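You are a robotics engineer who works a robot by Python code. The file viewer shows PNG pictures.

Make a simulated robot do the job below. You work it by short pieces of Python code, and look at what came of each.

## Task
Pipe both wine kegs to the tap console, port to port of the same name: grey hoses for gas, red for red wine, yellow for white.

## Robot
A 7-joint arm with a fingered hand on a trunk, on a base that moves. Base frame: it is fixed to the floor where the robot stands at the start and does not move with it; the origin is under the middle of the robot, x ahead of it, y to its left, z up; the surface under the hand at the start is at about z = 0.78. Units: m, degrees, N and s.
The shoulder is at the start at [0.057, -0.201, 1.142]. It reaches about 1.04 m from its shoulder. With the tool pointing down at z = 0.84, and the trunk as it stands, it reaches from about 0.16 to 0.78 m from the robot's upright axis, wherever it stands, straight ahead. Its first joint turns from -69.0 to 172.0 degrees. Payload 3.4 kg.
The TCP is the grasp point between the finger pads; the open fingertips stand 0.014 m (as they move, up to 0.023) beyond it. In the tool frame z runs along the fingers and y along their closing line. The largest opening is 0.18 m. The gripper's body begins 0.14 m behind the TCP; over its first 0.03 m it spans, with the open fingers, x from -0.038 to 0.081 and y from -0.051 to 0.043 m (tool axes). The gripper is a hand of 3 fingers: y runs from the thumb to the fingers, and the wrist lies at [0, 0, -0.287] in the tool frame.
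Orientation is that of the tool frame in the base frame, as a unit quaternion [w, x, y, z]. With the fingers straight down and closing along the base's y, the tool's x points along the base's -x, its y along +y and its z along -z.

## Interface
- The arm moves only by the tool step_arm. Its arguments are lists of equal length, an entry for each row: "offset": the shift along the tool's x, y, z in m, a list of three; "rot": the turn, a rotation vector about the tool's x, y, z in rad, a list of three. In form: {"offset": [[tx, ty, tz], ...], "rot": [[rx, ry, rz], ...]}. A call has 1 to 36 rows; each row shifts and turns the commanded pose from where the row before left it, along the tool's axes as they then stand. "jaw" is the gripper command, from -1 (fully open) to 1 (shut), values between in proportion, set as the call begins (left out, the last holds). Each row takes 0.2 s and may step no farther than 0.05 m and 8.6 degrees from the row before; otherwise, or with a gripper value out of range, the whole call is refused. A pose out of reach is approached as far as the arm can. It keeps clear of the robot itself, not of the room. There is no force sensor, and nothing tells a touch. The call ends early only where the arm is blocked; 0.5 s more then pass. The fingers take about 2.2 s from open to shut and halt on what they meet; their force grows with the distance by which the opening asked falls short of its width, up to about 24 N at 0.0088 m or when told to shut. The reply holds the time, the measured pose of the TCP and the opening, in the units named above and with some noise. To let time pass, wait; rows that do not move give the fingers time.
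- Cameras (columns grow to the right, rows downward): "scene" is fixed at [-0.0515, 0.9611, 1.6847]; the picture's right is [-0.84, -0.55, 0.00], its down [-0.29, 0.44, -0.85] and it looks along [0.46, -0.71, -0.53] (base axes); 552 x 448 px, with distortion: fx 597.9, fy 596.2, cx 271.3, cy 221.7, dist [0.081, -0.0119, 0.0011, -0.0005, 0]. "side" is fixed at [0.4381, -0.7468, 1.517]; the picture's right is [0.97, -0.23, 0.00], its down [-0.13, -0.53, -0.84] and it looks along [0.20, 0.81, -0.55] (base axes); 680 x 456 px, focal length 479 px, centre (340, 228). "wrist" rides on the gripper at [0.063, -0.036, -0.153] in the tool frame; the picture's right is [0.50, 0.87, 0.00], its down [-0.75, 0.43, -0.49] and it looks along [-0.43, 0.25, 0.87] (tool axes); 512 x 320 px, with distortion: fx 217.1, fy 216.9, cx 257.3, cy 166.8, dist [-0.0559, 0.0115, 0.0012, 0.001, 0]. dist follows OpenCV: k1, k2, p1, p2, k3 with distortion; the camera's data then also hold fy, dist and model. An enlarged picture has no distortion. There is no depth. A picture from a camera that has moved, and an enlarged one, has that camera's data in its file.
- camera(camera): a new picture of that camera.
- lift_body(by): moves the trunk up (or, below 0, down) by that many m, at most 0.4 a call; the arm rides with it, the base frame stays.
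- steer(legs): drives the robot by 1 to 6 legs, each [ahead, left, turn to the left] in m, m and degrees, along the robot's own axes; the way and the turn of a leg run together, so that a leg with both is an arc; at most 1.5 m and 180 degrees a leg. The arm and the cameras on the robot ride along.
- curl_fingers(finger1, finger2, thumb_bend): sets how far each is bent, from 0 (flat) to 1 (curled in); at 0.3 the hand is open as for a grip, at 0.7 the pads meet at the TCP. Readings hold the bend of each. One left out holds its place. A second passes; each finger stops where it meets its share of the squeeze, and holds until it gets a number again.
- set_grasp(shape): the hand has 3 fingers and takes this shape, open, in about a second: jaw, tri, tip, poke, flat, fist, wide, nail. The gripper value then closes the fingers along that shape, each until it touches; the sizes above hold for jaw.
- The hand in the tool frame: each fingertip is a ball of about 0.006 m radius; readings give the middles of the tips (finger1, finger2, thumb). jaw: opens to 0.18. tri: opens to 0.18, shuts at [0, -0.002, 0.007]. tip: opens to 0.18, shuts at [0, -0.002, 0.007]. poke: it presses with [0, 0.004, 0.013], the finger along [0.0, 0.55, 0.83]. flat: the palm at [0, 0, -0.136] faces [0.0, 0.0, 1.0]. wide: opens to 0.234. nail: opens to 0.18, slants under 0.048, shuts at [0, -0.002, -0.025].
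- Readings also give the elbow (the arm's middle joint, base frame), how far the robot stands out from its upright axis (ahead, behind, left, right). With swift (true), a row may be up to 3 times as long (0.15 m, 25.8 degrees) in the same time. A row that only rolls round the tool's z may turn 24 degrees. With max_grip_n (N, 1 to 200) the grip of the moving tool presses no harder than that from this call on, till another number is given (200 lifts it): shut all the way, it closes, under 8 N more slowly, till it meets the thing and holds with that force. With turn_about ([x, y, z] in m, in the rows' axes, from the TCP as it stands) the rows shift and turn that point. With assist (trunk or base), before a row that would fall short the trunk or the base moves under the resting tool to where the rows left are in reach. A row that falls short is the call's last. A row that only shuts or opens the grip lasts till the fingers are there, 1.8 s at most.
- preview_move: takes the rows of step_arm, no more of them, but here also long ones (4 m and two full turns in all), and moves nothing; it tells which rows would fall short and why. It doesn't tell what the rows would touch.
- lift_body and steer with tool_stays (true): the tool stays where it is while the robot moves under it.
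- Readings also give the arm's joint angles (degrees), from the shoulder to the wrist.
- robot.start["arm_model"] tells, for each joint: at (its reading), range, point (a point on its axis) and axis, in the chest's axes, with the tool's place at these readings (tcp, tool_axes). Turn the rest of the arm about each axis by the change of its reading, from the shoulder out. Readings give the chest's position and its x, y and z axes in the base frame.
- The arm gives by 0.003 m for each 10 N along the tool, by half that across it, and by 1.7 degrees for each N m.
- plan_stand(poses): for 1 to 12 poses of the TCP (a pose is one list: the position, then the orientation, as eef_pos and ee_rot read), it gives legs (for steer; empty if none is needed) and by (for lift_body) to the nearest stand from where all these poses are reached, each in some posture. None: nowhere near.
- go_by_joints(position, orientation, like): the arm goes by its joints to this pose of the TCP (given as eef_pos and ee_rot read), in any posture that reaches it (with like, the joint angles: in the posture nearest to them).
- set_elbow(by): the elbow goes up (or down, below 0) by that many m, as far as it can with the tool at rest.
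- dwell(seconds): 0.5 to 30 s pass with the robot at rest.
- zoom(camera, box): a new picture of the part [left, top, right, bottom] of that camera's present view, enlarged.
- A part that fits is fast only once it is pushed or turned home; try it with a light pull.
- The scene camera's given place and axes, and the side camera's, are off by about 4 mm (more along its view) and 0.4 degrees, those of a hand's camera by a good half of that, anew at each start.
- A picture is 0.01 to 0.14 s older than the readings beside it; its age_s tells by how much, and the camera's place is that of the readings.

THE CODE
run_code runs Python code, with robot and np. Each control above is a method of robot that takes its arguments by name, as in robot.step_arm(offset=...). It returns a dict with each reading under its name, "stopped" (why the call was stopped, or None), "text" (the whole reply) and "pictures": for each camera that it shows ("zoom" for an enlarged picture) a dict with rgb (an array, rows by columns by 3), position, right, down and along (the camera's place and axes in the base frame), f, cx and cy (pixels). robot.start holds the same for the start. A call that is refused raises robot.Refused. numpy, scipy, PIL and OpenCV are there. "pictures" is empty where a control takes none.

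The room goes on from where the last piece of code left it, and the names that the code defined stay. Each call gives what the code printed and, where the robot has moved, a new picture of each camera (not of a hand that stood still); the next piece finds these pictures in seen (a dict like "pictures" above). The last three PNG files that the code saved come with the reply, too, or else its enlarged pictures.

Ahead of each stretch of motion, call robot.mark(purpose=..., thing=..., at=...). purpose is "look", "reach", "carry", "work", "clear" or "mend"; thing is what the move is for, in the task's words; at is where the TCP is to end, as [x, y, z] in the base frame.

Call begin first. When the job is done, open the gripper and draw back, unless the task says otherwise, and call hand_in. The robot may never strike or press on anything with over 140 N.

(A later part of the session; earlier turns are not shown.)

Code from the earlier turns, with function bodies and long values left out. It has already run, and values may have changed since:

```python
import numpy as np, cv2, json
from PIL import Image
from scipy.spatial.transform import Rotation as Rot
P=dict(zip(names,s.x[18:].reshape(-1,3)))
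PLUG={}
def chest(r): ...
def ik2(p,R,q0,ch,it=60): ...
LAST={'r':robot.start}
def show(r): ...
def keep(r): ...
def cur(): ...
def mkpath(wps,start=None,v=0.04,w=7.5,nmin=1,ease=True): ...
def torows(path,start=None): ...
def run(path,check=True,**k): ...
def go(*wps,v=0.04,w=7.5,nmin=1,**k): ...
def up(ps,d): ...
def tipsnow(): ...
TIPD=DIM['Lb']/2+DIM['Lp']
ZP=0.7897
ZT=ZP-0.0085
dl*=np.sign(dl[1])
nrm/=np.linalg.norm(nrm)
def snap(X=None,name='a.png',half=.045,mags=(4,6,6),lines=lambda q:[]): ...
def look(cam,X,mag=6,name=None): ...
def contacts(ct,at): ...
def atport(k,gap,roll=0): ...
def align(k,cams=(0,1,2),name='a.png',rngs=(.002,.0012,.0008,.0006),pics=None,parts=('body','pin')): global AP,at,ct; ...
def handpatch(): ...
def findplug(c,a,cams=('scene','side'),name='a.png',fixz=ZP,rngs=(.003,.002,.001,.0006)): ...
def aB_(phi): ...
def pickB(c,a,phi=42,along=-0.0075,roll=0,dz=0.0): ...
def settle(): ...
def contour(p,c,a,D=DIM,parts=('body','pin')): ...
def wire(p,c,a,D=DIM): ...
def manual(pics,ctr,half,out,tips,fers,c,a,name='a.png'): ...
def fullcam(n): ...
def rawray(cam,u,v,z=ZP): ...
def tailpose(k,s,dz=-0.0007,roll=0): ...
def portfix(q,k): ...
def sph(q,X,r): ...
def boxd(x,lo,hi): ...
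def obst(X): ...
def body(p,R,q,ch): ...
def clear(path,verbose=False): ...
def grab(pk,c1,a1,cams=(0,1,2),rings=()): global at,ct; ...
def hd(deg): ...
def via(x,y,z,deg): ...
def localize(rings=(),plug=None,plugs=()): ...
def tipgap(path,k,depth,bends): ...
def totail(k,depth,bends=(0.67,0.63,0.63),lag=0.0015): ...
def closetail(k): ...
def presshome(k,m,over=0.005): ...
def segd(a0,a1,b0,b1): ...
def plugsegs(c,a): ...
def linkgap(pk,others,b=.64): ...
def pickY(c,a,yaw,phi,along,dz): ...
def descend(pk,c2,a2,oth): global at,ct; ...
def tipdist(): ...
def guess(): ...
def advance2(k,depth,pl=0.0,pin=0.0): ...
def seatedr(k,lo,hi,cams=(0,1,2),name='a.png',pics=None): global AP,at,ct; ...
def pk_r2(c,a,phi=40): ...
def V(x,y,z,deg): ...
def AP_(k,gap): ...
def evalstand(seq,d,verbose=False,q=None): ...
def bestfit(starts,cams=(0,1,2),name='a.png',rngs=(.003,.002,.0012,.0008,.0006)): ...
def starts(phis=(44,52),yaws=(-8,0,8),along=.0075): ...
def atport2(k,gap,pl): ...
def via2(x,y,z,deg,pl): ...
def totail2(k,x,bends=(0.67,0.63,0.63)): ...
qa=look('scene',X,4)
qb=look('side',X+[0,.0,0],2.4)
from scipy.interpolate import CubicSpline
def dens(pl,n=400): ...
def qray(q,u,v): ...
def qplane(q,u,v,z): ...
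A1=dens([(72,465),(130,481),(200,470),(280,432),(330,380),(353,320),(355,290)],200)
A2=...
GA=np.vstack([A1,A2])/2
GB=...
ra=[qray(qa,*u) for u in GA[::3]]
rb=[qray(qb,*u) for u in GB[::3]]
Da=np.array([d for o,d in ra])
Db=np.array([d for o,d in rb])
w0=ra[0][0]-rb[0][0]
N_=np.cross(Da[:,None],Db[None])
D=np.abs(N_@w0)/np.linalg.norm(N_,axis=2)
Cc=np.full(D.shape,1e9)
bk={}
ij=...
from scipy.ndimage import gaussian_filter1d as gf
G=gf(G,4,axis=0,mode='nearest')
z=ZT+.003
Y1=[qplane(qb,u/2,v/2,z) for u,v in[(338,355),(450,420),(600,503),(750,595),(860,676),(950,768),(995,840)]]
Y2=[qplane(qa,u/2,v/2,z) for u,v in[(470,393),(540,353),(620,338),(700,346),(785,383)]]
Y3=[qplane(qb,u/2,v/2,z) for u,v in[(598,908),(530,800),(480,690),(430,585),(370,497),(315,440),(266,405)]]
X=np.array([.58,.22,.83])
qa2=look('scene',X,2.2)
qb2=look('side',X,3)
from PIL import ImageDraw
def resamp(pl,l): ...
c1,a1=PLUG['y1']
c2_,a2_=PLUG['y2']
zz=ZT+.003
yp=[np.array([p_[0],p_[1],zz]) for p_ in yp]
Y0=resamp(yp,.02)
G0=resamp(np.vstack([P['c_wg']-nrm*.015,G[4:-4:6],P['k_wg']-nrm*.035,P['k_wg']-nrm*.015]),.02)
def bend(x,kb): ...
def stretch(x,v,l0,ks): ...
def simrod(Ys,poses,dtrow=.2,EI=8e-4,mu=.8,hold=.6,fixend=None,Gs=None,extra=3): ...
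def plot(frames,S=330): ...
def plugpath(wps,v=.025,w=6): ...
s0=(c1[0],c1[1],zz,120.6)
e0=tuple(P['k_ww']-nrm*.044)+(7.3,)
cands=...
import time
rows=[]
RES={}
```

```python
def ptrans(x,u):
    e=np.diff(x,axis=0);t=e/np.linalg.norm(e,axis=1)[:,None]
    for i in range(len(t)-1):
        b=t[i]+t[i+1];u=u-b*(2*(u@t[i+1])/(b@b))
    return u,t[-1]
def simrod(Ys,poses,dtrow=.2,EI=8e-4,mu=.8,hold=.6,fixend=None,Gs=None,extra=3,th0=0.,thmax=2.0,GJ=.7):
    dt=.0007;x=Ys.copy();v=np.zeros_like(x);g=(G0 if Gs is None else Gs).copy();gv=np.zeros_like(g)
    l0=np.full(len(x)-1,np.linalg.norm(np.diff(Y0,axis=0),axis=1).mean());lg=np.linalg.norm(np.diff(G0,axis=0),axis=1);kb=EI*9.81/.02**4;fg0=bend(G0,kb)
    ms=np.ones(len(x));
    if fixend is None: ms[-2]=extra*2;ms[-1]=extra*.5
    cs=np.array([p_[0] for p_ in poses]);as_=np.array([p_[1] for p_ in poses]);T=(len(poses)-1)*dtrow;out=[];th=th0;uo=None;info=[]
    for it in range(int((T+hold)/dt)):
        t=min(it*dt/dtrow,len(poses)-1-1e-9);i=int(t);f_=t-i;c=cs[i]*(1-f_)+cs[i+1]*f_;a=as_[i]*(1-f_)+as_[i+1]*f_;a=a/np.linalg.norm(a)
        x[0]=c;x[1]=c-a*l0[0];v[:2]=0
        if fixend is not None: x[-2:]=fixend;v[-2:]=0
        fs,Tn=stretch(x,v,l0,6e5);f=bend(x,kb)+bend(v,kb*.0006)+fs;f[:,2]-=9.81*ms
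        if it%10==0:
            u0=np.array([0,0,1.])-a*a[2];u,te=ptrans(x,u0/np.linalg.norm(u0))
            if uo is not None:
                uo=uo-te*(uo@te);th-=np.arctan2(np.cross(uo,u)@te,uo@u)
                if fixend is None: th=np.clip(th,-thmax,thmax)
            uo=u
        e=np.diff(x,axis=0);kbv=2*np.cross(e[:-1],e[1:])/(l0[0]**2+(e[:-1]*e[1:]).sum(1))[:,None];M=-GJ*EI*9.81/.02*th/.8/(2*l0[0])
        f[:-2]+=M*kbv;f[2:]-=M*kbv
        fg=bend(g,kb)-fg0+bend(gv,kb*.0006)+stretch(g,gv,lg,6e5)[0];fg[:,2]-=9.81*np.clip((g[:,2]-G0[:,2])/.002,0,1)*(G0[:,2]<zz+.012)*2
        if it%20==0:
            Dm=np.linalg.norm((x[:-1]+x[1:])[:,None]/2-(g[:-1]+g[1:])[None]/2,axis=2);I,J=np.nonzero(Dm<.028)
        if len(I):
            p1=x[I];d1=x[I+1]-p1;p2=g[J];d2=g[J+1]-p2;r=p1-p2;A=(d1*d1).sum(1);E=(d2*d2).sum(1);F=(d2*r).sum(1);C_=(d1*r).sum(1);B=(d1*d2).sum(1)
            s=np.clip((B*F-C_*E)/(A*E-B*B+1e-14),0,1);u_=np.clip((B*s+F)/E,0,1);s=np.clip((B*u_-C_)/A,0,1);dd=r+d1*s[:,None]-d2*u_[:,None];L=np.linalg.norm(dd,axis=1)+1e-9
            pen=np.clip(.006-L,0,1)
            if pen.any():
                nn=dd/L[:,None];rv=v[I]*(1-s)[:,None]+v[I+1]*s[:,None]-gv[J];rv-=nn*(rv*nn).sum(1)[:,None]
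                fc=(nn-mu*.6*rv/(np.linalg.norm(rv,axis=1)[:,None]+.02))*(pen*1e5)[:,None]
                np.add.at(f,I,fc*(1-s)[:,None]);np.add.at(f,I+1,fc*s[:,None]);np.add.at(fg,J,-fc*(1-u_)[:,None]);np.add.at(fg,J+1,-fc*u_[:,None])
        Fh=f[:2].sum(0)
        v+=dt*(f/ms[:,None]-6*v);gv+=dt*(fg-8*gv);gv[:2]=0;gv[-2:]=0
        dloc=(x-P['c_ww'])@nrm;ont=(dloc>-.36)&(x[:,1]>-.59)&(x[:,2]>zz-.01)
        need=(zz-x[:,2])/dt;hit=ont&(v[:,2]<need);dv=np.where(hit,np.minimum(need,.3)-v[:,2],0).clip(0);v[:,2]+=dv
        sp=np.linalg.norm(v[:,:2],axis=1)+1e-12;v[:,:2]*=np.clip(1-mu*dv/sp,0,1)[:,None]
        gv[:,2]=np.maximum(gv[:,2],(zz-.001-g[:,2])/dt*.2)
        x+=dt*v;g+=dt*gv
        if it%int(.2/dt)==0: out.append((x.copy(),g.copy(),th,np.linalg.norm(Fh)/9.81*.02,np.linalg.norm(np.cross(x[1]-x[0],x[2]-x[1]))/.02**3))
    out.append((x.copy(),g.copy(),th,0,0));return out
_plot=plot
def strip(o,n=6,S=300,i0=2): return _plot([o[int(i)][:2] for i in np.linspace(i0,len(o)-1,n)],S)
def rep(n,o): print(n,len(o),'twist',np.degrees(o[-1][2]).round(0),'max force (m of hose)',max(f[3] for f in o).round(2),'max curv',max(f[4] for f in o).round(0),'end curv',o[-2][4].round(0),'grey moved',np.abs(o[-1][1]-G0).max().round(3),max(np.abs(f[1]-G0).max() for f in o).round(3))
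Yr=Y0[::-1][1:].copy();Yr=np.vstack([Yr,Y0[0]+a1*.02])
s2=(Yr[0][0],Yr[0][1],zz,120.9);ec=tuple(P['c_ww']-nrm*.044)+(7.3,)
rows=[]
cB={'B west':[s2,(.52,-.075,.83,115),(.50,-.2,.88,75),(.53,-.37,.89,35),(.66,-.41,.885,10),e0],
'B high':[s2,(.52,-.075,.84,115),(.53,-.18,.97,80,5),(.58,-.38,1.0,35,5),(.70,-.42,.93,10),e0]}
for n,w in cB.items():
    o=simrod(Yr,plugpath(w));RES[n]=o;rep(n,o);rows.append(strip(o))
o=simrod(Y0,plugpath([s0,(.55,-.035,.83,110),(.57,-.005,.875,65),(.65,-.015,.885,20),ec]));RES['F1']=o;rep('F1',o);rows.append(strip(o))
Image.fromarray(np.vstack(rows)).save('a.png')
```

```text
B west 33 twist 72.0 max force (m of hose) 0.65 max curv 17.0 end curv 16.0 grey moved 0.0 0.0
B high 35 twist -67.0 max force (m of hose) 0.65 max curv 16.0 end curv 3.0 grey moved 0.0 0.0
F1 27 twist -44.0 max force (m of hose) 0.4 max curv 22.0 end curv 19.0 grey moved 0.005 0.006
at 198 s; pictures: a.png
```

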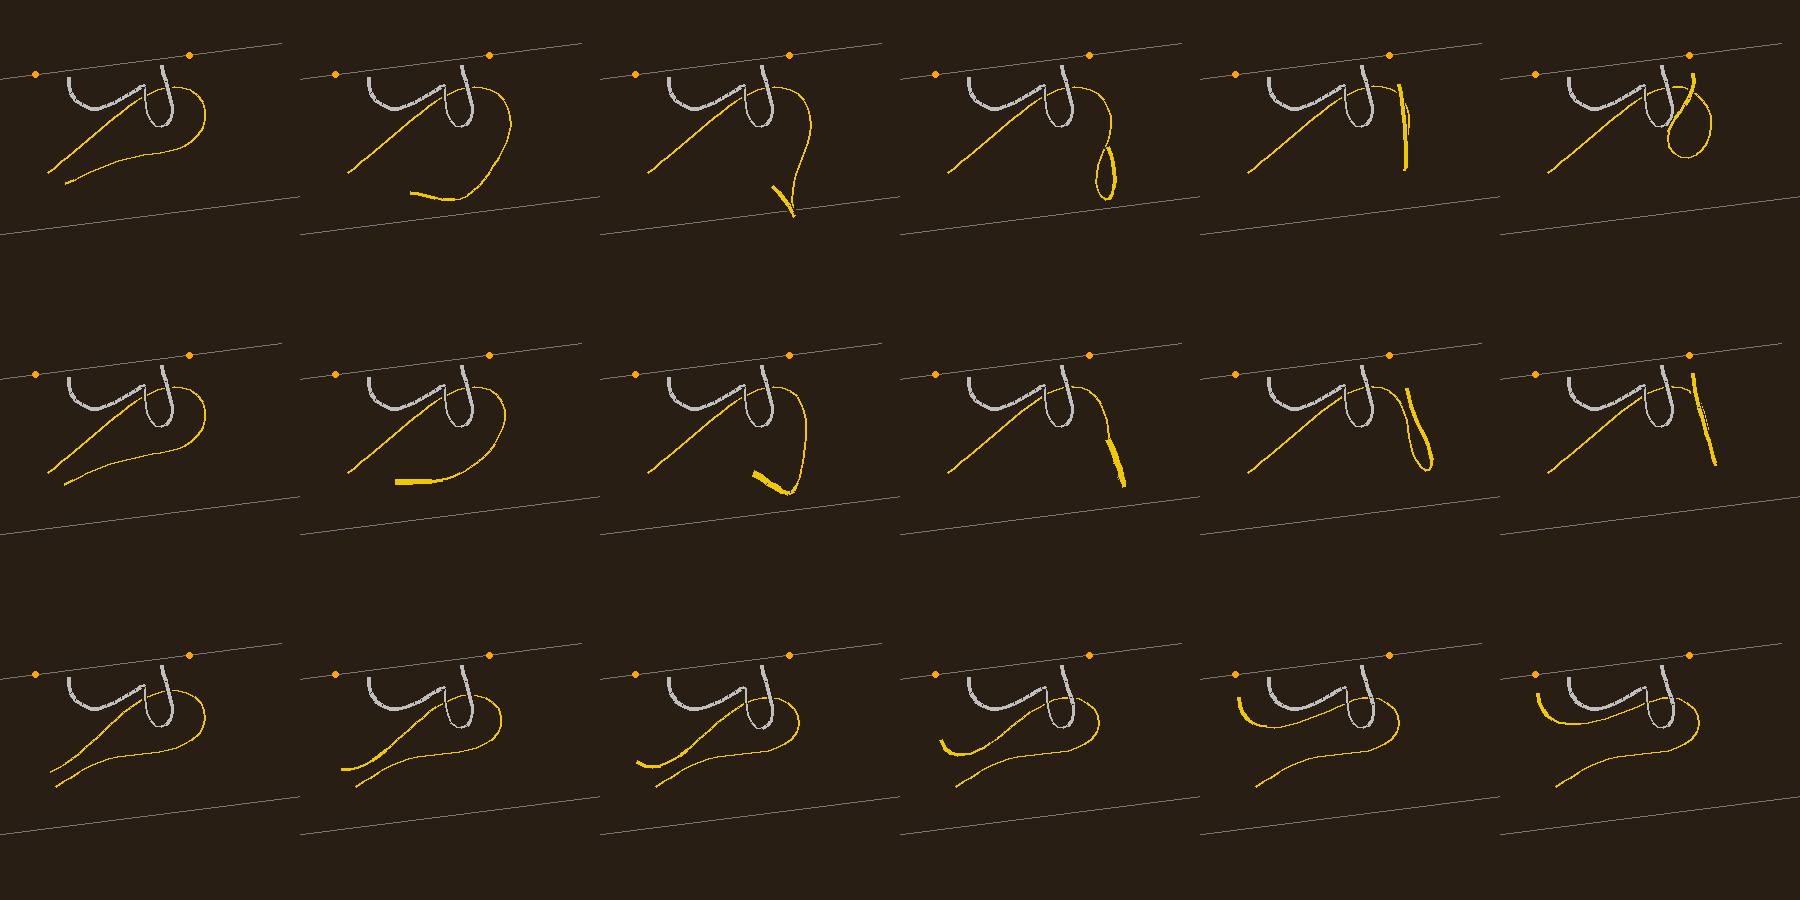

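```python
xF,gF,thF=RES['F1'][-1][:3]
Yr2=np.vstack([xF[::-1][1:],xF[0]+nrm*.02]);fe=np.array([P['c_ww']-nrm*.034,P['c_ww']-nrm*.014])
s2=(Yr2[0][0],Yr2[0][1],zz,120.9);rows=[]
cF={'F2 low':[s2,(.52,-.075,.83,115),(.51,-.2,.88,75),(.55,-.37,.89,35),(.67,-.41,.885,10),e0],
'F2 mid':[s2,(.52,-.075,.84,115),(.53,-.2,.92,80,3),(.58,-.39,.94,35,3),(.70,-.42,.90,10),e0],
'F2 direct':[s2,(.525,-.08,.84,112),(.55,-.2,.91,70,3),(.61,-.34,.93,30,3),(.71,-.38,.90,8),e0]}
for n,w in cF.items():
    o=simrod(Yr2,plugpath(w),fixend=fe,Gs=gF,th0=thF);RES[n]=o;rep(n,o);rows.append(strip(o))
Image.fromarray(np.vstack(rows)).save('a.png')
def hoseclear(path,Hs):
    q=np.array(LAST['r']['joint angles']);ch=chest(LAST['r']);w=[]
    for i,(p_,R_) in enumerate(path):
        q,e,m_,pts=ik2(p_,R_,q,ch,it=12)
        w.append(min((round(float(np.linalg.norm(Hs-X,axis=1).min()-r-.003),3),n,i) for n,X,r in body(p_,R_,q,ch)))
    print('hose clearance',min(w),'last',w[-1])
c,a=PLUG['y1'];c=np.r_[c[:2],ZP];OTH=[PLUG['y2']]
pk=pickB(c,a,phi=42,dz=-0.0010);print(pk[0],linkgap(pk,OTH),linkgap(pickB(*PLUG['y2'],phi=42,dz=-.001),[PLUG['y1']]))
p,R=cur();w1=(p-nrm*0.025+[0,0,.035],R)
def PH(x,y,z,deg): return pickB(np.array([x,y,z]),hd(deg),phi=42)
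path=mkpath([w1,PH(.60,.30,.925,35),PH(.555,.10,.91,85),up(pk,.06),up(pk,.02)],v=.04,w=7.5);clear(path,True);hoseclear(path+[pk],dens(G0,200))
o,r_=torows(path+[pk]);print(robot.preview_move(offset=o,rot=r_)['text'])
```

```text
F2 low 33 twist -409.0 max force (m of hose) 0.28 max curv 18.0 end curv 15.0 grey moved 0.005 0.007
F2 mid 33 twist -410.0 max force (m of hose) 0.28 max curv 17.0 end curv 16.0 grey moved 0.005 0.006
F2 direct 30 twist -421.0 max force (m of hose) 0.28 max curv 19.0 end curv 18.0 grey moved 0.007 0.01
[ 0.561  -0.0523  0.7996] [43.6, 7.7] [0.6, 43.6]
[0.672 0.433 0.902] [ 51.  -2. -87.  78.   2. -75. 142.] (0.028, 'J2_0', 'keg1')
[0.649 0.425 0.923] [ 50.   1. -85.  87.   1. -78. 137.] (0.052, 'J2_0', 'keg1')
[0.629 0.394 0.93 ] [ 48.   9. -83.  98.   3. -75. 130.] (0.076, 'J2_0', 'keg1')
[0.614 0.358 0.933] [ 46.  18. -81. 107.   5. -71. 124.] (0.096, 'J2_0', 'keg1')
[0.601 0.32  0.935] [ 45.  26. -79. 113.  10. -66. 118.] (0.113, 'J2_0', 'keg1')
[0.591 0.284 0.936] [ 46.  35. -79. 118.  16. -58. 110.] (0.131, 'J2_0', 'keg1')
[0.582 0.252 0.935] [ 47.  42. -79. 120.  24. -49. 101.] (0.15, 'J2_0', 'keg1')
[0.574 0.222 0.934] [ 51.  49. -82. 121.  35. -40.  90.] (0.16, 'J2_1', 'console')
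[0.566 0.192 0.932] [ 57.  55. -86. 120.  51. -32.  74.] (0.164, 'J2_1', 'console')
[0.561 0.162 0.929] [ 66.  58. -92. 118.  74. -28.  51.] (0.168, 'J2_1', 'console')
[0.557 0.133 0.926] [ 70.  59. -92. 113.  99. -32.  24.] (0.17, 'J1_1', 'console')
[0.555 0.103 0.922] [ 68.  59. -87. 105. 114. -42.   3.] (0.165, 'J1_1', 'console')
[0.555 0.07  0.917] [ 66.  58. -83.  96. 122. -54. -11.] (0.158, 'J1_1', 'console')
[0.556 0.031 0.909] [ 65.  56. -79.  86. 125. -66. -23.] (0.152, 'J1_1', 'console')
[ 0.558 -0.007  0.898] [ 64.  52. -76.  74. 126. -77. -34.] (0.147, 'J1_1', 'console')
[ 0.56  -0.037  0.882] [ 65.  46. -75.  60. 124. -88. -45.] (0.136, 'W', 'keg-1')
[ 0.561 -0.052  0.863] [ 65.  38. -75.  45. 120. -97. -56.] (0.104, 'W', 'keg-1')
[ 0.561 -0.052  0.834] [ 64.  31. -74.  33. 117. -99. -63.] (0.089, 'W', 'keg-1')
[ 0.561 -0.052  0.82 ] [  64.   26.  -73.   23.  114. -101.  -68.] (0.085, 'W', 'keg-1')
min clearance (0.028, 'J2_0', 'keg1') at row 0 of 19 last (0.085, 'W', 'keg-1') lowest arm part 0.101 q end [  64.   26.  -73.   23.  114. -101.  -68.]
hose clearance (0.027, 'palm', 19) last (0.027, 'palm', 19)
every row is in reach
fingertips at the last pose, as now bent (base frame): [[0.552, -0.037, 0.808], [0.577, -0.043, 0.787], [0.545, -0.062, 0.787]]
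at 198 s; pictures: scene, wrist, side, a.png
```

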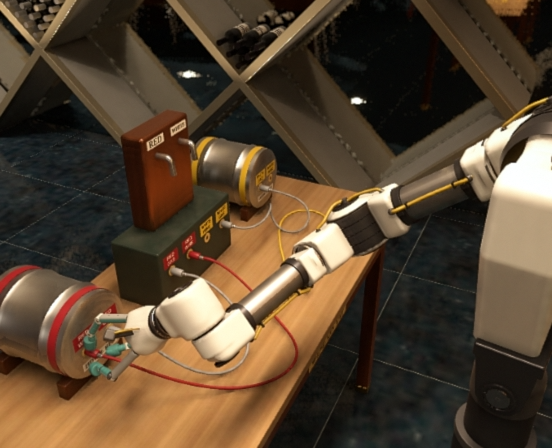

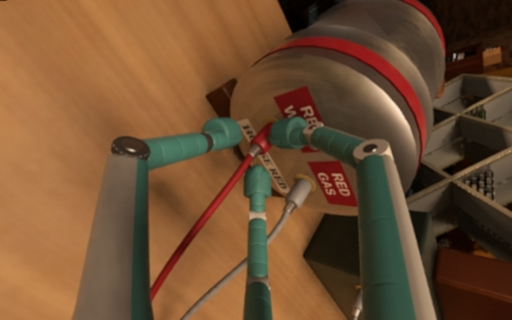

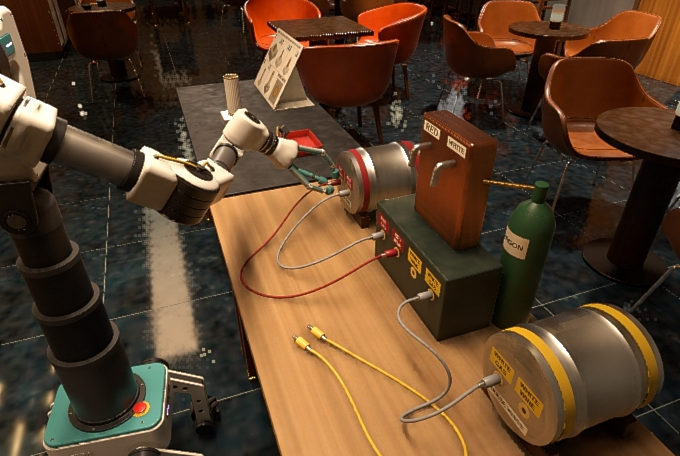

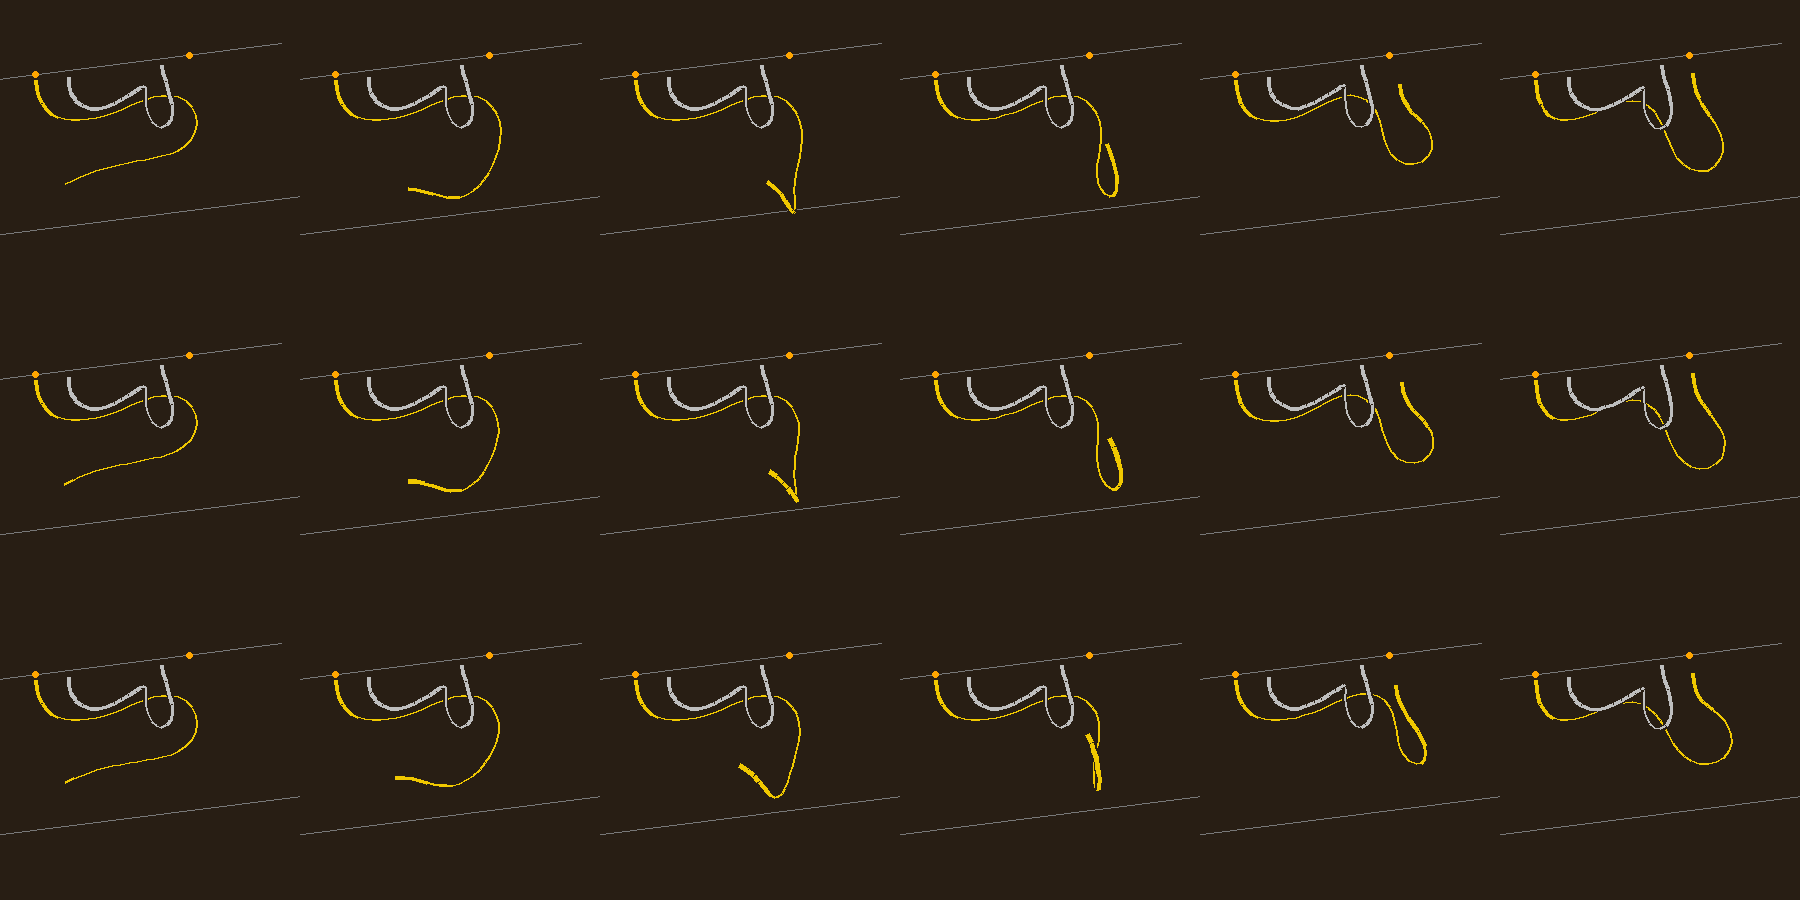

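```python
ch0=chest(LAST['r']);pky2=pickB(*PLUG['y2'],phi=42,dz=-.001)
sA=path+[pk]+mkpath([up(pk,.02),V(.55,-.035,.835,110),V(.57,-.005,.875,65),V(.65,-.015,.885,20),AP_('c_ww',-.012),tailpose('c_ww',.027)],start=pk,v=.03,w=6.5)
sB=mkpath([up(pky2,.1),pky2],start=tailpose('c_ww',.06))+mkpath([up(pky2,.02),V(.53,-.2,.92,80),V(.58,-.39,.93,35),V(.70,-.41,.90,10),AP_('k_ww',-.012),tailpose('k_ww',.027)],start=pky2,v=.03,w=6.5)
for d in[(0,0,0),(.02,0,-.06),(.03,0,-.1),(.037,0,-.18)]:
    a1_=evalstand(sA[8:],d);a2__=evalstand(sB,d,q=np.array(a1_[-1]));print(d);print('  ',a1_);print('  ',a2__)
o=simrod(Yr2,plugpath(cF['F2 mid']),fixend=fe,Gs=gF,th0=thF,GJ=-.7);rep('other sign',o);Image.fromarray(strip(o)).save('a.png')
```

```text
(0, 0, 0)
   (np.float64(0.014), [88.0, 46.0, 39.0, 18.0, 36.0, 10.0, 66.0], np.float64(0.081), np.float64(0.08), 34, [30.0, 38.0, -49.0, 96.0, 13.0, -50.0, 106.0])
   (np.float64(0.0), [88.0, 59.0, 80.0, 34.0, 37.0, 15.0, 70.0], np.float64(0.081), np.float64(0.092), 23, [50.0, 51.0, -51.0, 52.0, 87.0, -31.0, 35.0])
(0.02, 0, -0.06)
   (np.float64(0.0), [90.0, 65.0, 48.0, 16.0, 35.0, 20.0, 53.0], np.float64(0.081), np.float64(0.08), 27, [41.0, 49.0, -63.0, 106.0, 17.0, -53.0, 119.0])
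   (np.float64(0.0), [98.0, 58.0, 78.0, 25.0, 34.0, 15.0, 58.0], np.float64(0.081), np.float64(0.092), 24, [52.0, 62.0, -59.0, 67.0, 83.0, -30.0, 50.0])
(0.03, 0, -0.1)
   (np.float64(0.0), [90.0, 68.0, 54.0, 11.0, 35.0, 20.0, 51.0], np.float64(0.081), np.float64(0.08), 25, [47.0, 53.0, -66.0, 111.0, 20.0, -56.0, 121.0])
   (np.float64(0.0), [103.0, 55.0, 79.0, 20.0, 34.0, 14.0, 56.0], np.float64(0.081), np.float64(0.092), 23, [55.0, 66.0, -62.0, 74.0, 82.0, -32.0, 55.0])
(0.037, 0, -0.18)
   (np.float64(0.0), [89.0, 65.0, 65.0, 7.0, 34.0, 15.0, 50.0], np.float64(0.081), np.float64(0.08), 21, [59.0, 57.0, -71.0, 118.0, 29.0, -61.0, 122.0])
   (np.float64(0.0), [98.0, 53.0, 78.0, 14.0, 34.0, 11.0, 54.0], np.float64(0.081), np.float64(0.092), 19, [64.0, 71.0, -66.0, 80.0, 83.0, -38.0, 60.0])
other sign 33 twist -100.0 max force (m of hose) 0.28 max curv 16.0 end curv 15.0 grey moved 0.001 0.005
at 198 s; pictures: a.png
```

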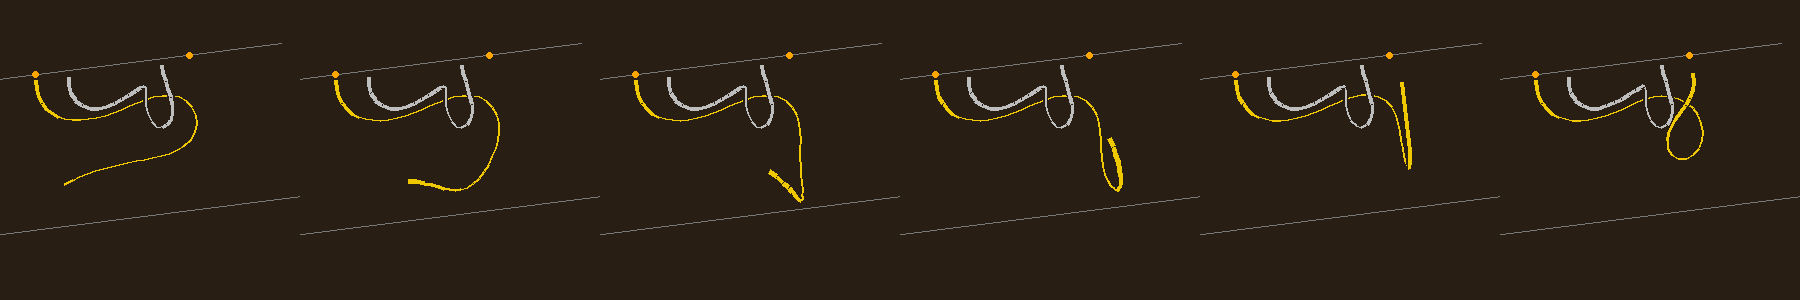

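```python
robot.mark(purpose='reach',thing='yellow white-wine hose, first plug',at=[float(v) for v in pk[0]])
p,R=cur();w1=(p-nrm*0.025+[0,0,.035],R)
path=mkpath([w1,PH(.60,.30,.925,35),PH(.557,.10,.92,85),up(pk,.102)],v=.04,w=7.5);clear(path);hoseclear(path,dens(G0,200))
r=run(path,jaw=0.68,max_grip_n=10)
r=keep(robot.lift_body(by=-0.07));show(r);print(r['chest position'],(cur()[0]-pk[0])*1000)
localize(plugs=[PLUG['y1'],PLUG['y2']])
c2,a2=findplug(c,a,cams=('wrist',))
pk=pickB(c2,a2,phi=42,dz=-0.0010);print(linkgap(pk,OTH),(cur()[0]-pk[0])*1000)
```

```text
min clearance (0.028, 'J2_0', 'keg1') at row 0 of 18 last (0.122, 'W', 'keg-1') lowest arm part 0.18 q end [ 68.  41. -75.  51. 121. -98. -52.]
hose clearance (0.069, 'J1_1', 17) last (0.069, 'J1_1', 17)
18 rows; err mm [-1.3  0.1  1.1] deg [ 0.1  -0.01 -0.09] stopped None
{'stopped': None, 'time_s': 204.6, 'eef_pos': [0.5593, -0.0522, 0.8334], 'grip_width': 0.0275, 'bend': [0.63, 0.63, 0.64], 'fingertips': [[0.0181, 0.0107, 0.0065], [-0.0177, 0.0113, 0.0078], [0.0002, -0.0205, 0.0073]], 'joint angles': [53.7, 39.2, -42.1, 60.8, 101.0, -107.9, -43.3], 'elbow': [0.2995, -0.2099, 1.0782], 'robot x, y, heading': [0.0077, 0.2167, -0.2]}
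[0.0222, 0.21, 1.2532] [-1.7178  0.109  33.8403]
localize ['plug', 'plug'] shift mm [0.8 1.  0.6] sd [0.2 0.5 0.7] deg [ 0.03 -0.02 -0.01] cost 1.4
plug [ 0.5574 -0.0462  0.7897] moved [-0. -0.  0.] heading 120.6 pitch 0.0 res 0.044 [47]
[43.6, 7.6] [-1.2971  0.5402 34.3885]
at 205 s; pictures: scene, wrist, side, a.png
```

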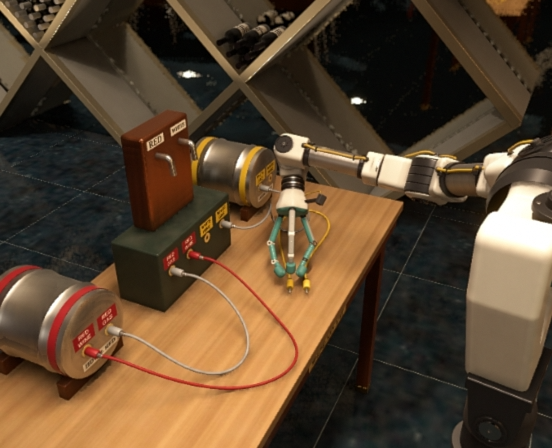

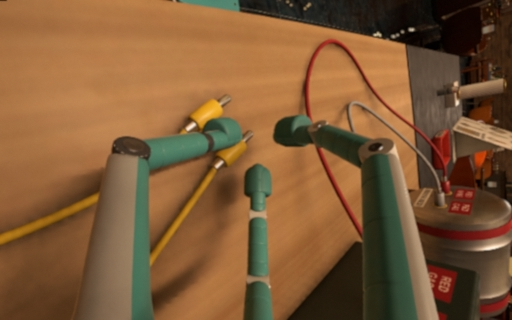

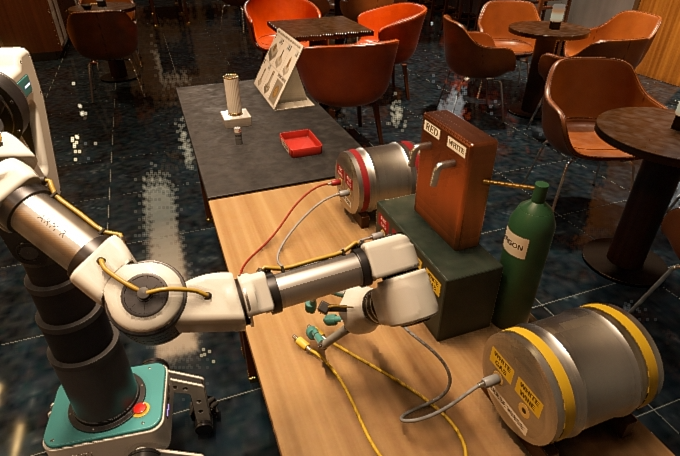

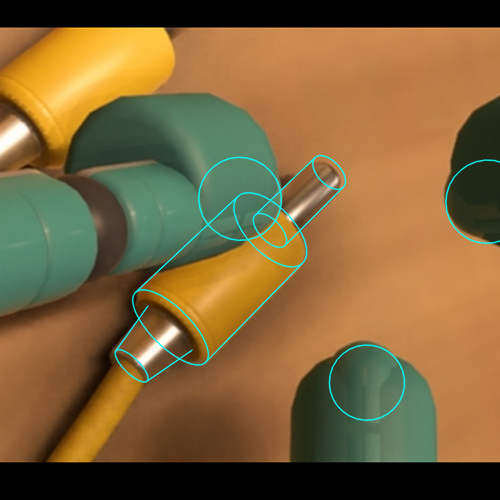

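```python
r=go(up(pk,.02),pk,v=0.012);localize(plugs=OTH+[(c2,a2)]);p,R=cur()
print('off target',((p-pk[0])*1000).round(1),'tip heights over axis',[round(1000*float(t[2]-ZP),1) for t in tipsnow()])
ct,at=R.T@(c2-p),R.T@a2;contacts(ct,at);snap(c2,lines=lambda q:wire(q,c2,a2));
```

```text
5 rows; err mm [ 0.  -1.2 -0.3] deg [ 0.1  -0.01 -0.05] stopped None
localize ['plug', 'plug'] shift mm [0.6 1.6 0.4] sd [0.2 0.5 0.7] deg [ 0.01  0.01 -0.  ] cost 2.8
off target [ 0.6  0.7 -0.2] tip heights over axis [21.0, -2.7, -2.5]
  along 12.0 radial 21.0;  along -7.6 radial 19.7;  along -8.1 radial 16.0; angles [95, 163, 102]
at 207 s; pictures: scene, wrist, side, a.png
```

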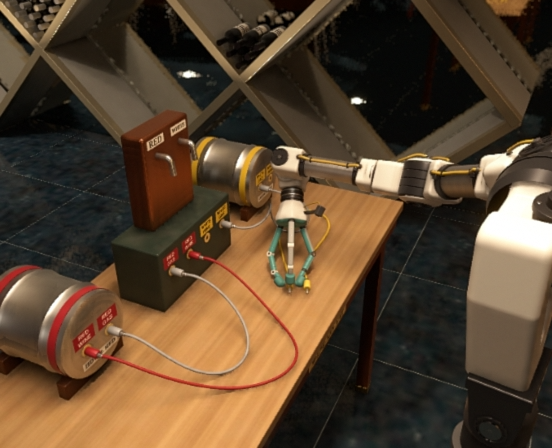

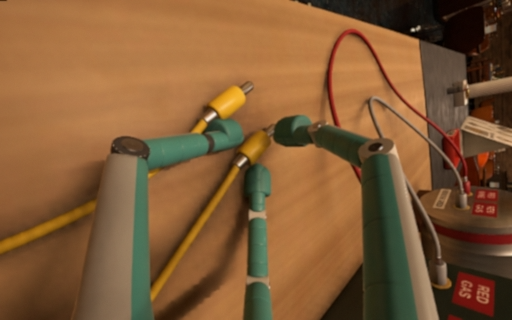

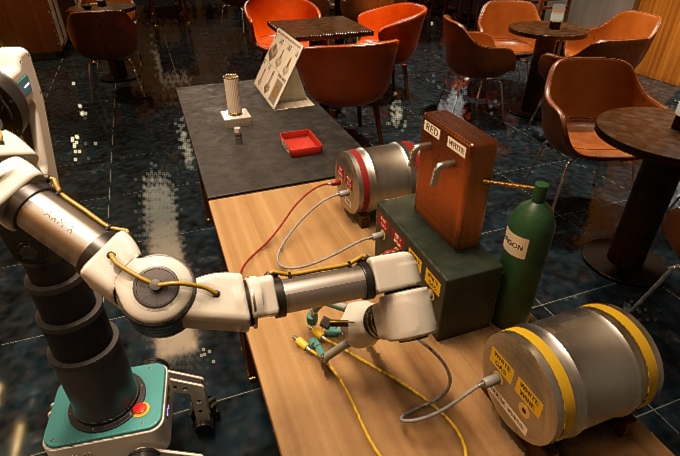

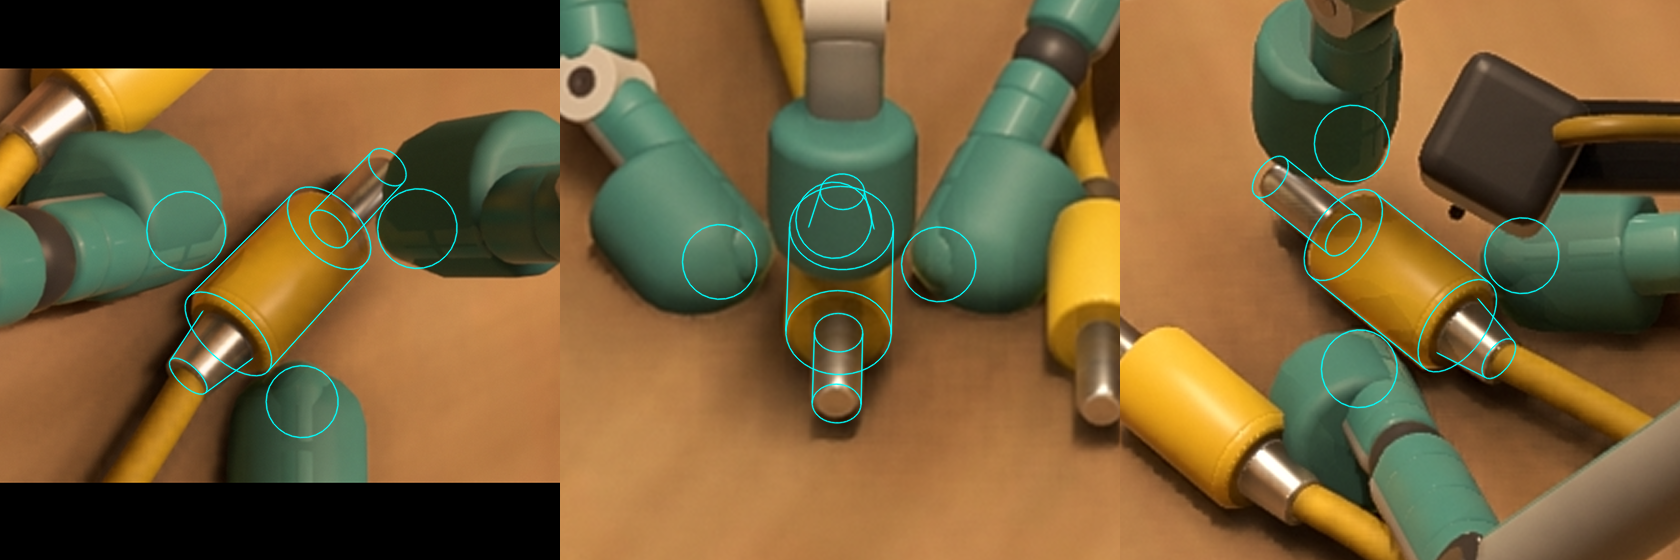

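```python
keep(robot.curl_fingers(finger1=0.673,finger2=0.71,thumb_bend=0.71));tipdist()
k='c_ww'
robot.mark(purpose='carry',thing='yellow hose plug to console WHITE WINE port',at=[float(v) for v in atport(k,0.012)[0]])
c0=cur();run([up(c0,z) for z in(.001,.0017,.0025,.004,.008,.014,.019,.022)]);tipdist()
localize(plugs=OTH)
ct,at=bestfit(starts(phis=(42,50)));contacts(ct,at)
```

```text
bend [0.67, 0.67, 0.67] tips [[0.0118, 0.0067, 0.0072], [-0.0112, 0.0068, 0.0083], [0.0007, -0.016, 0.008]] tip distance 25.7
8 rows; err mm [-0.7  1.5 -1.4] deg [0. 0. 0.] stopped None
bend [0.67, 0.67, 0.68] tips [[0.0118, 0.0067, 0.0072], [-0.0112, 0.0068, 0.0083], [-0.0008, -0.0157, 0.0106]] tip distance 24.9
localize ['plug'] shift mm [1.1 0.5 0.1] sd [0.3 0.5 0.8] deg [ 0.01 -0.02 -0.  ] cost 1.0
plug [ 0.5559 -0.0439  0.8098] heading 119.7 pitch 1.4 in tool [-0.0001 -0.0021  0.014 ] [0.5871 0.3538 0.7281] score 111.4 res 0.122 [41, 40, 43]
  along 5.2 radial 15.4;  along -7.5 radial 13.4;  along -7.7 radial 11.7; angles [83, 165, 111]
at 210 s; pictures: scene, wrist, side, a.png
```

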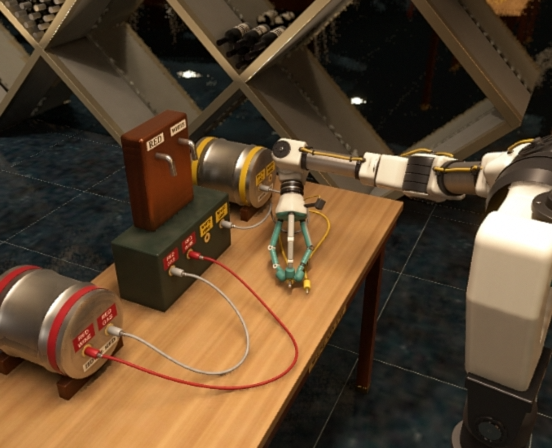

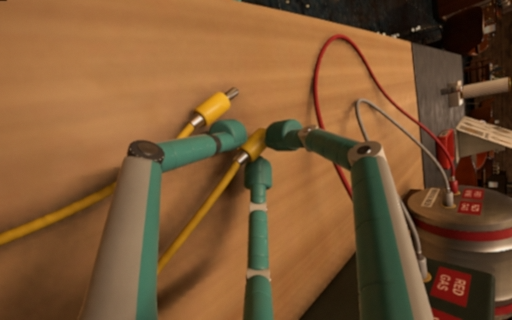

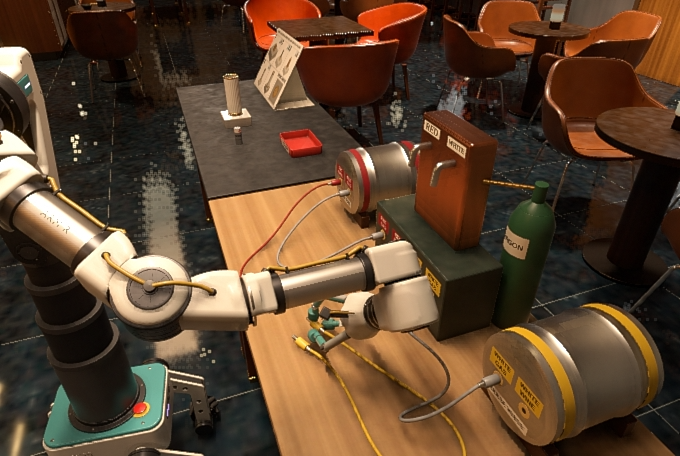

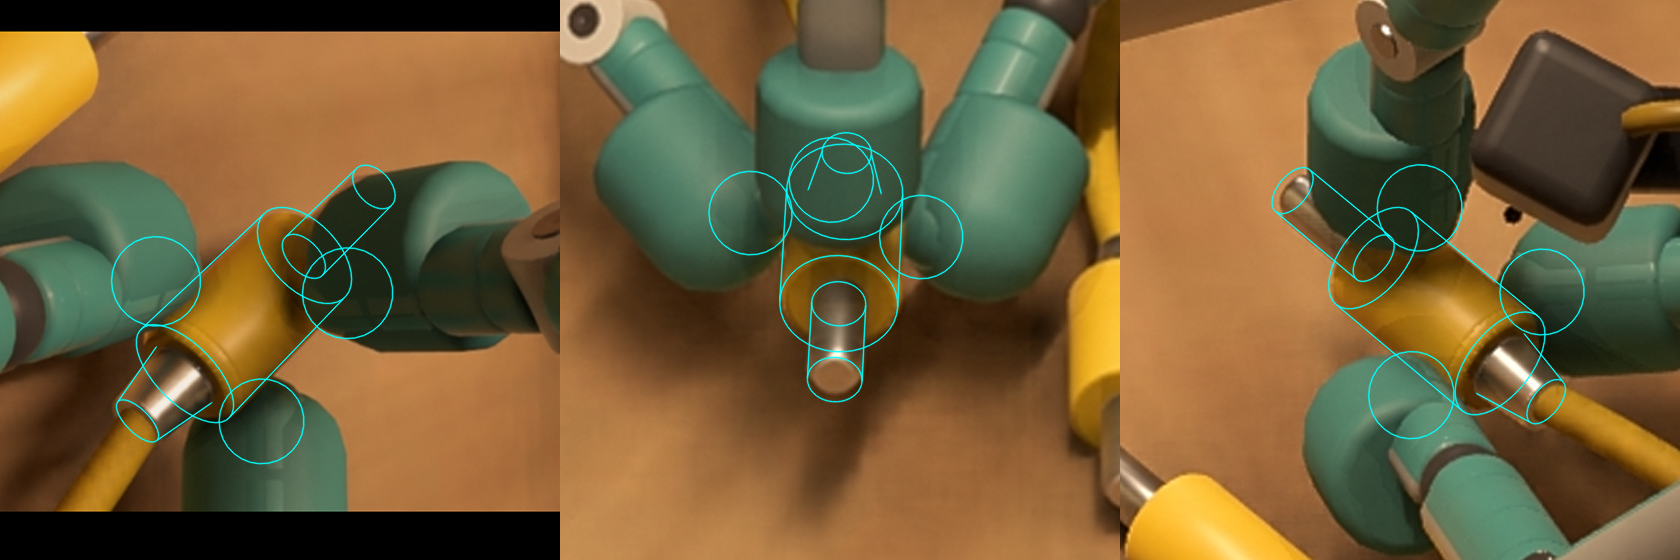

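```python
tg=atport(k,0.012)
path=mkpath([via(.553,-.036,.84,106),via(.575,-.018,.875,62),via(.65,-.018,.884,20),atport(k,.04),tg],v=.025,w=6.5);clear(path);hoseclear(path+[atport(k,-.018)],dens(G0,200))
run(path);tipdist()
localize([k])
c_,a_=align(k,rngs=(.003,.002,.001,.0006));contacts(ct,at)
```

```text
min clearance (0.032, 'J2_0', 'console') at row 20 of 21 last (0.032, 'J2_0', 'console') lowest arm part 0.11 q end [ 35.  43. -47. 109.  21. -63. 104.]
hose clearance (0.026, 'J2_1', 21) last (0.026, 'J2_1', 21)
21 rows; err mm [-2.7 -1.2  1.3] deg [-0.45  0.16  0.22] stopped None
bend [0.67, 0.67, 0.68] tips [[0.0118, 0.0067, 0.0072], [-0.0112, 0.0068, 0.0083], [-0.0008, -0.0157, 0.0106]] tip distance 24.9
localize ['c_ww'] shift mm [-0.3  0.8 -0.6] sd [0.7 0.4 0.6] deg [0.   0.02 0.03] cost 0.8
tip: depth -14.2 left 0.61 up 3.44 mm; yaw 1.5 pitch 5.2 res 0.099 [30, 37, 43] in tool [ 0.0004 -0.0014  0.0141] [0.6543 0.3694 0.6599]
  along 5.9 radial 14.4;  along -8.4 radial 12.9;  along -8.4 radial 12.1; angles [83, 169, 109]
at 214 s; pictures: scene, wrist, side, a.png
```

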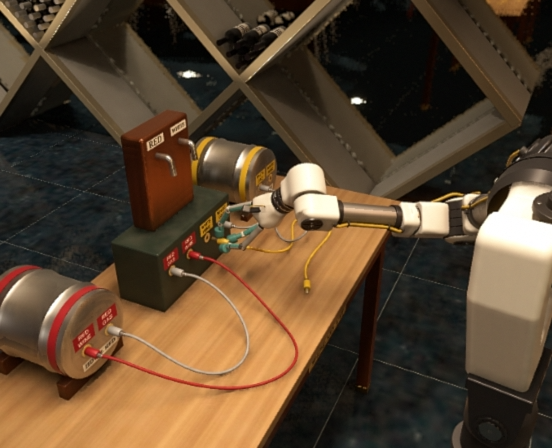

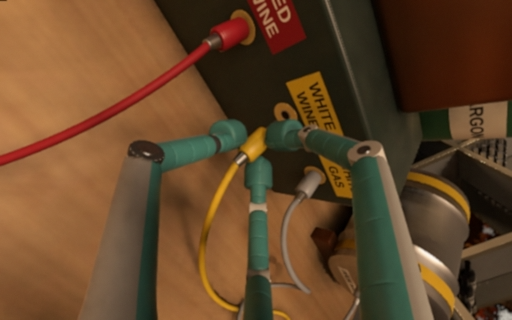

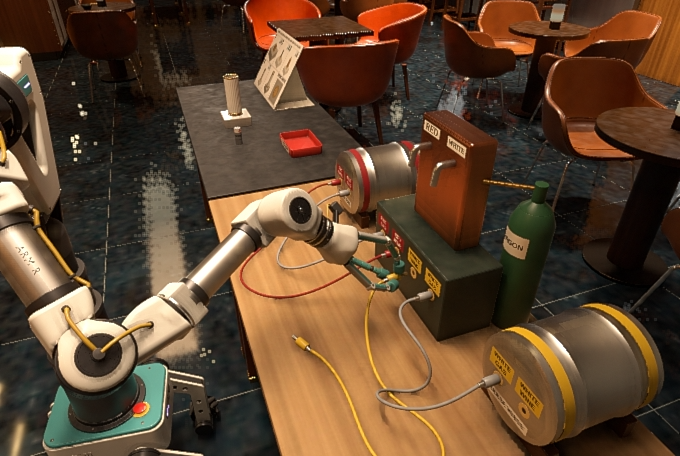

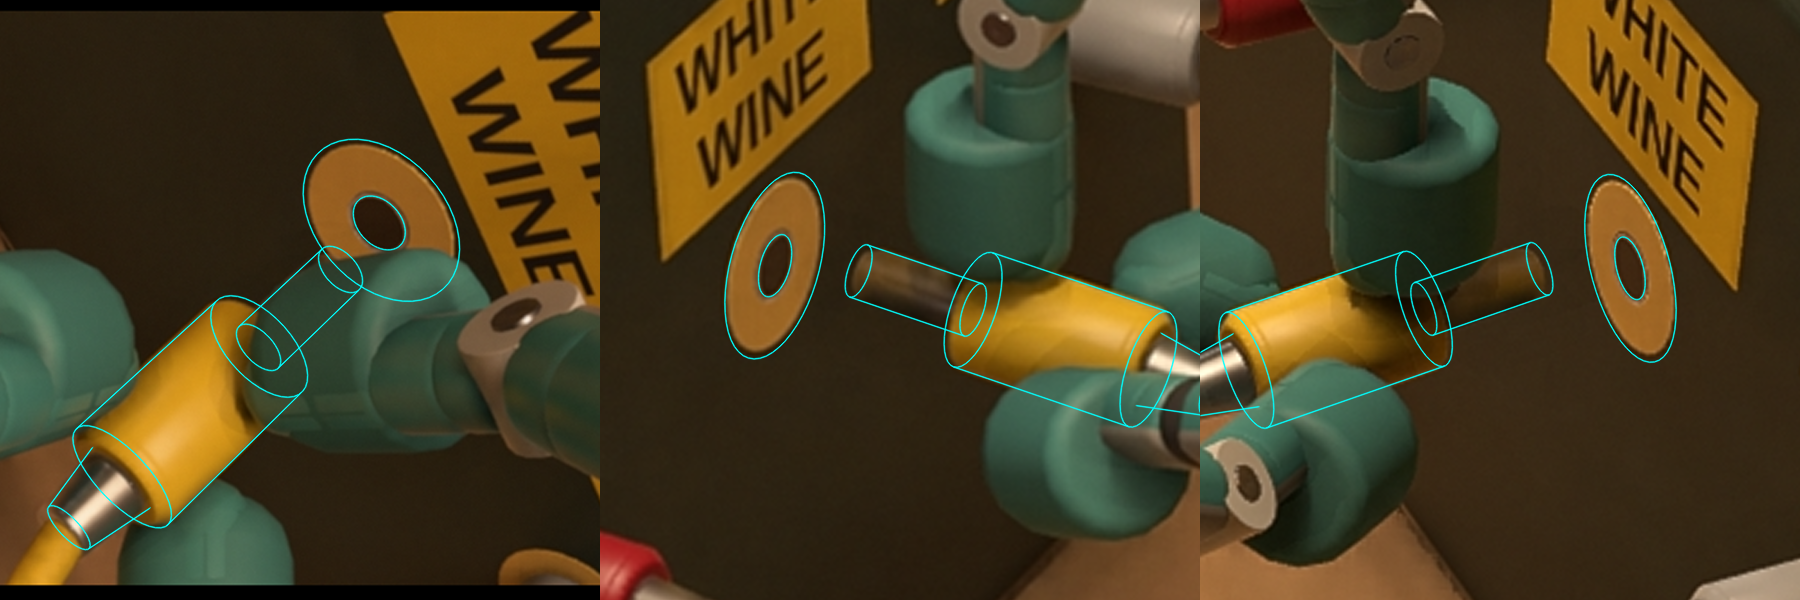

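```python
robot.mark(purpose='work',thing='yellow hose plug into console WHITE WINE port',at=[float(v) for v in advance2(k,0.018,2.5,1)[0]])
go(advance2(k,-0.0035,2.5),v=.005,w=3)
localize([k,'c_rw','c_wg'])
c_,a_=align(k,rngs=(.002,.001,.0006),name='b.png')
d=c_+a_*TIPD-P[k];lat=np.hypot(d@dl,d[2])
if lat<0.002:
    pl=float(np.degrees(np.arcsin(a_[2])))
    go(advance2(k,-0.0015,pl),advance2(k,0.002,pl),advance2(k,0.0058,pl,.5),v=.004,w=3,max_grip_n=14);tipdist()
    localize(['c_rw','c_wg']);x=seatedr(k,-.001,.008);contacts(ct,at)
```

```text
4 rows; err mm [-0.2 -0.1  0.5] deg [ 0.22 -0.24 -0.09] stopped None
localize ['c_ww', 'c_rw', 'c_wg'] shift mm [ 0.7  0.1 -0. ] sd [0.3 0.2 0.4] deg [-0.   -0.    0.01] cost 0.4
tip: depth -3.3 left 0.79 up 0.27 mm; yaw 0.3 pitch 3.1 res 0.109 [32, 38, 42] in tool [ 0.0006 -0.0015  0.0137] [0.6609 0.3653 0.6555]
4 rows; err mm [ 0.7  0.3 -0.7] deg [ 0.05  0.22 -0.06] stopped None
bend [0.67, 0.67, 0.69] tips [[0.0118, 0.0067, 0.0072], [-0.0112, 0.0068, 0.0083], [-0.0002, -0.0171, 0.0119]] tip distance 26.6
localize ['c_rw', 'c_wg'] shift mm [-0.   0.2  0.1] sd [0.3 0.2 0.4] deg [ 0.02 -0.   -0.03] cost 0.1
depth 5.1 mm (home 18) yaw -1.8 pitch 4.6 score 75.9
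  along 7.6 radial 15.0;  along -6.9 radial 13.6;  along -6.9 radial 13.0; angles [77, 174, 109]
at 217 s; pictures: scene, wrist, side, b.png, a.png
```

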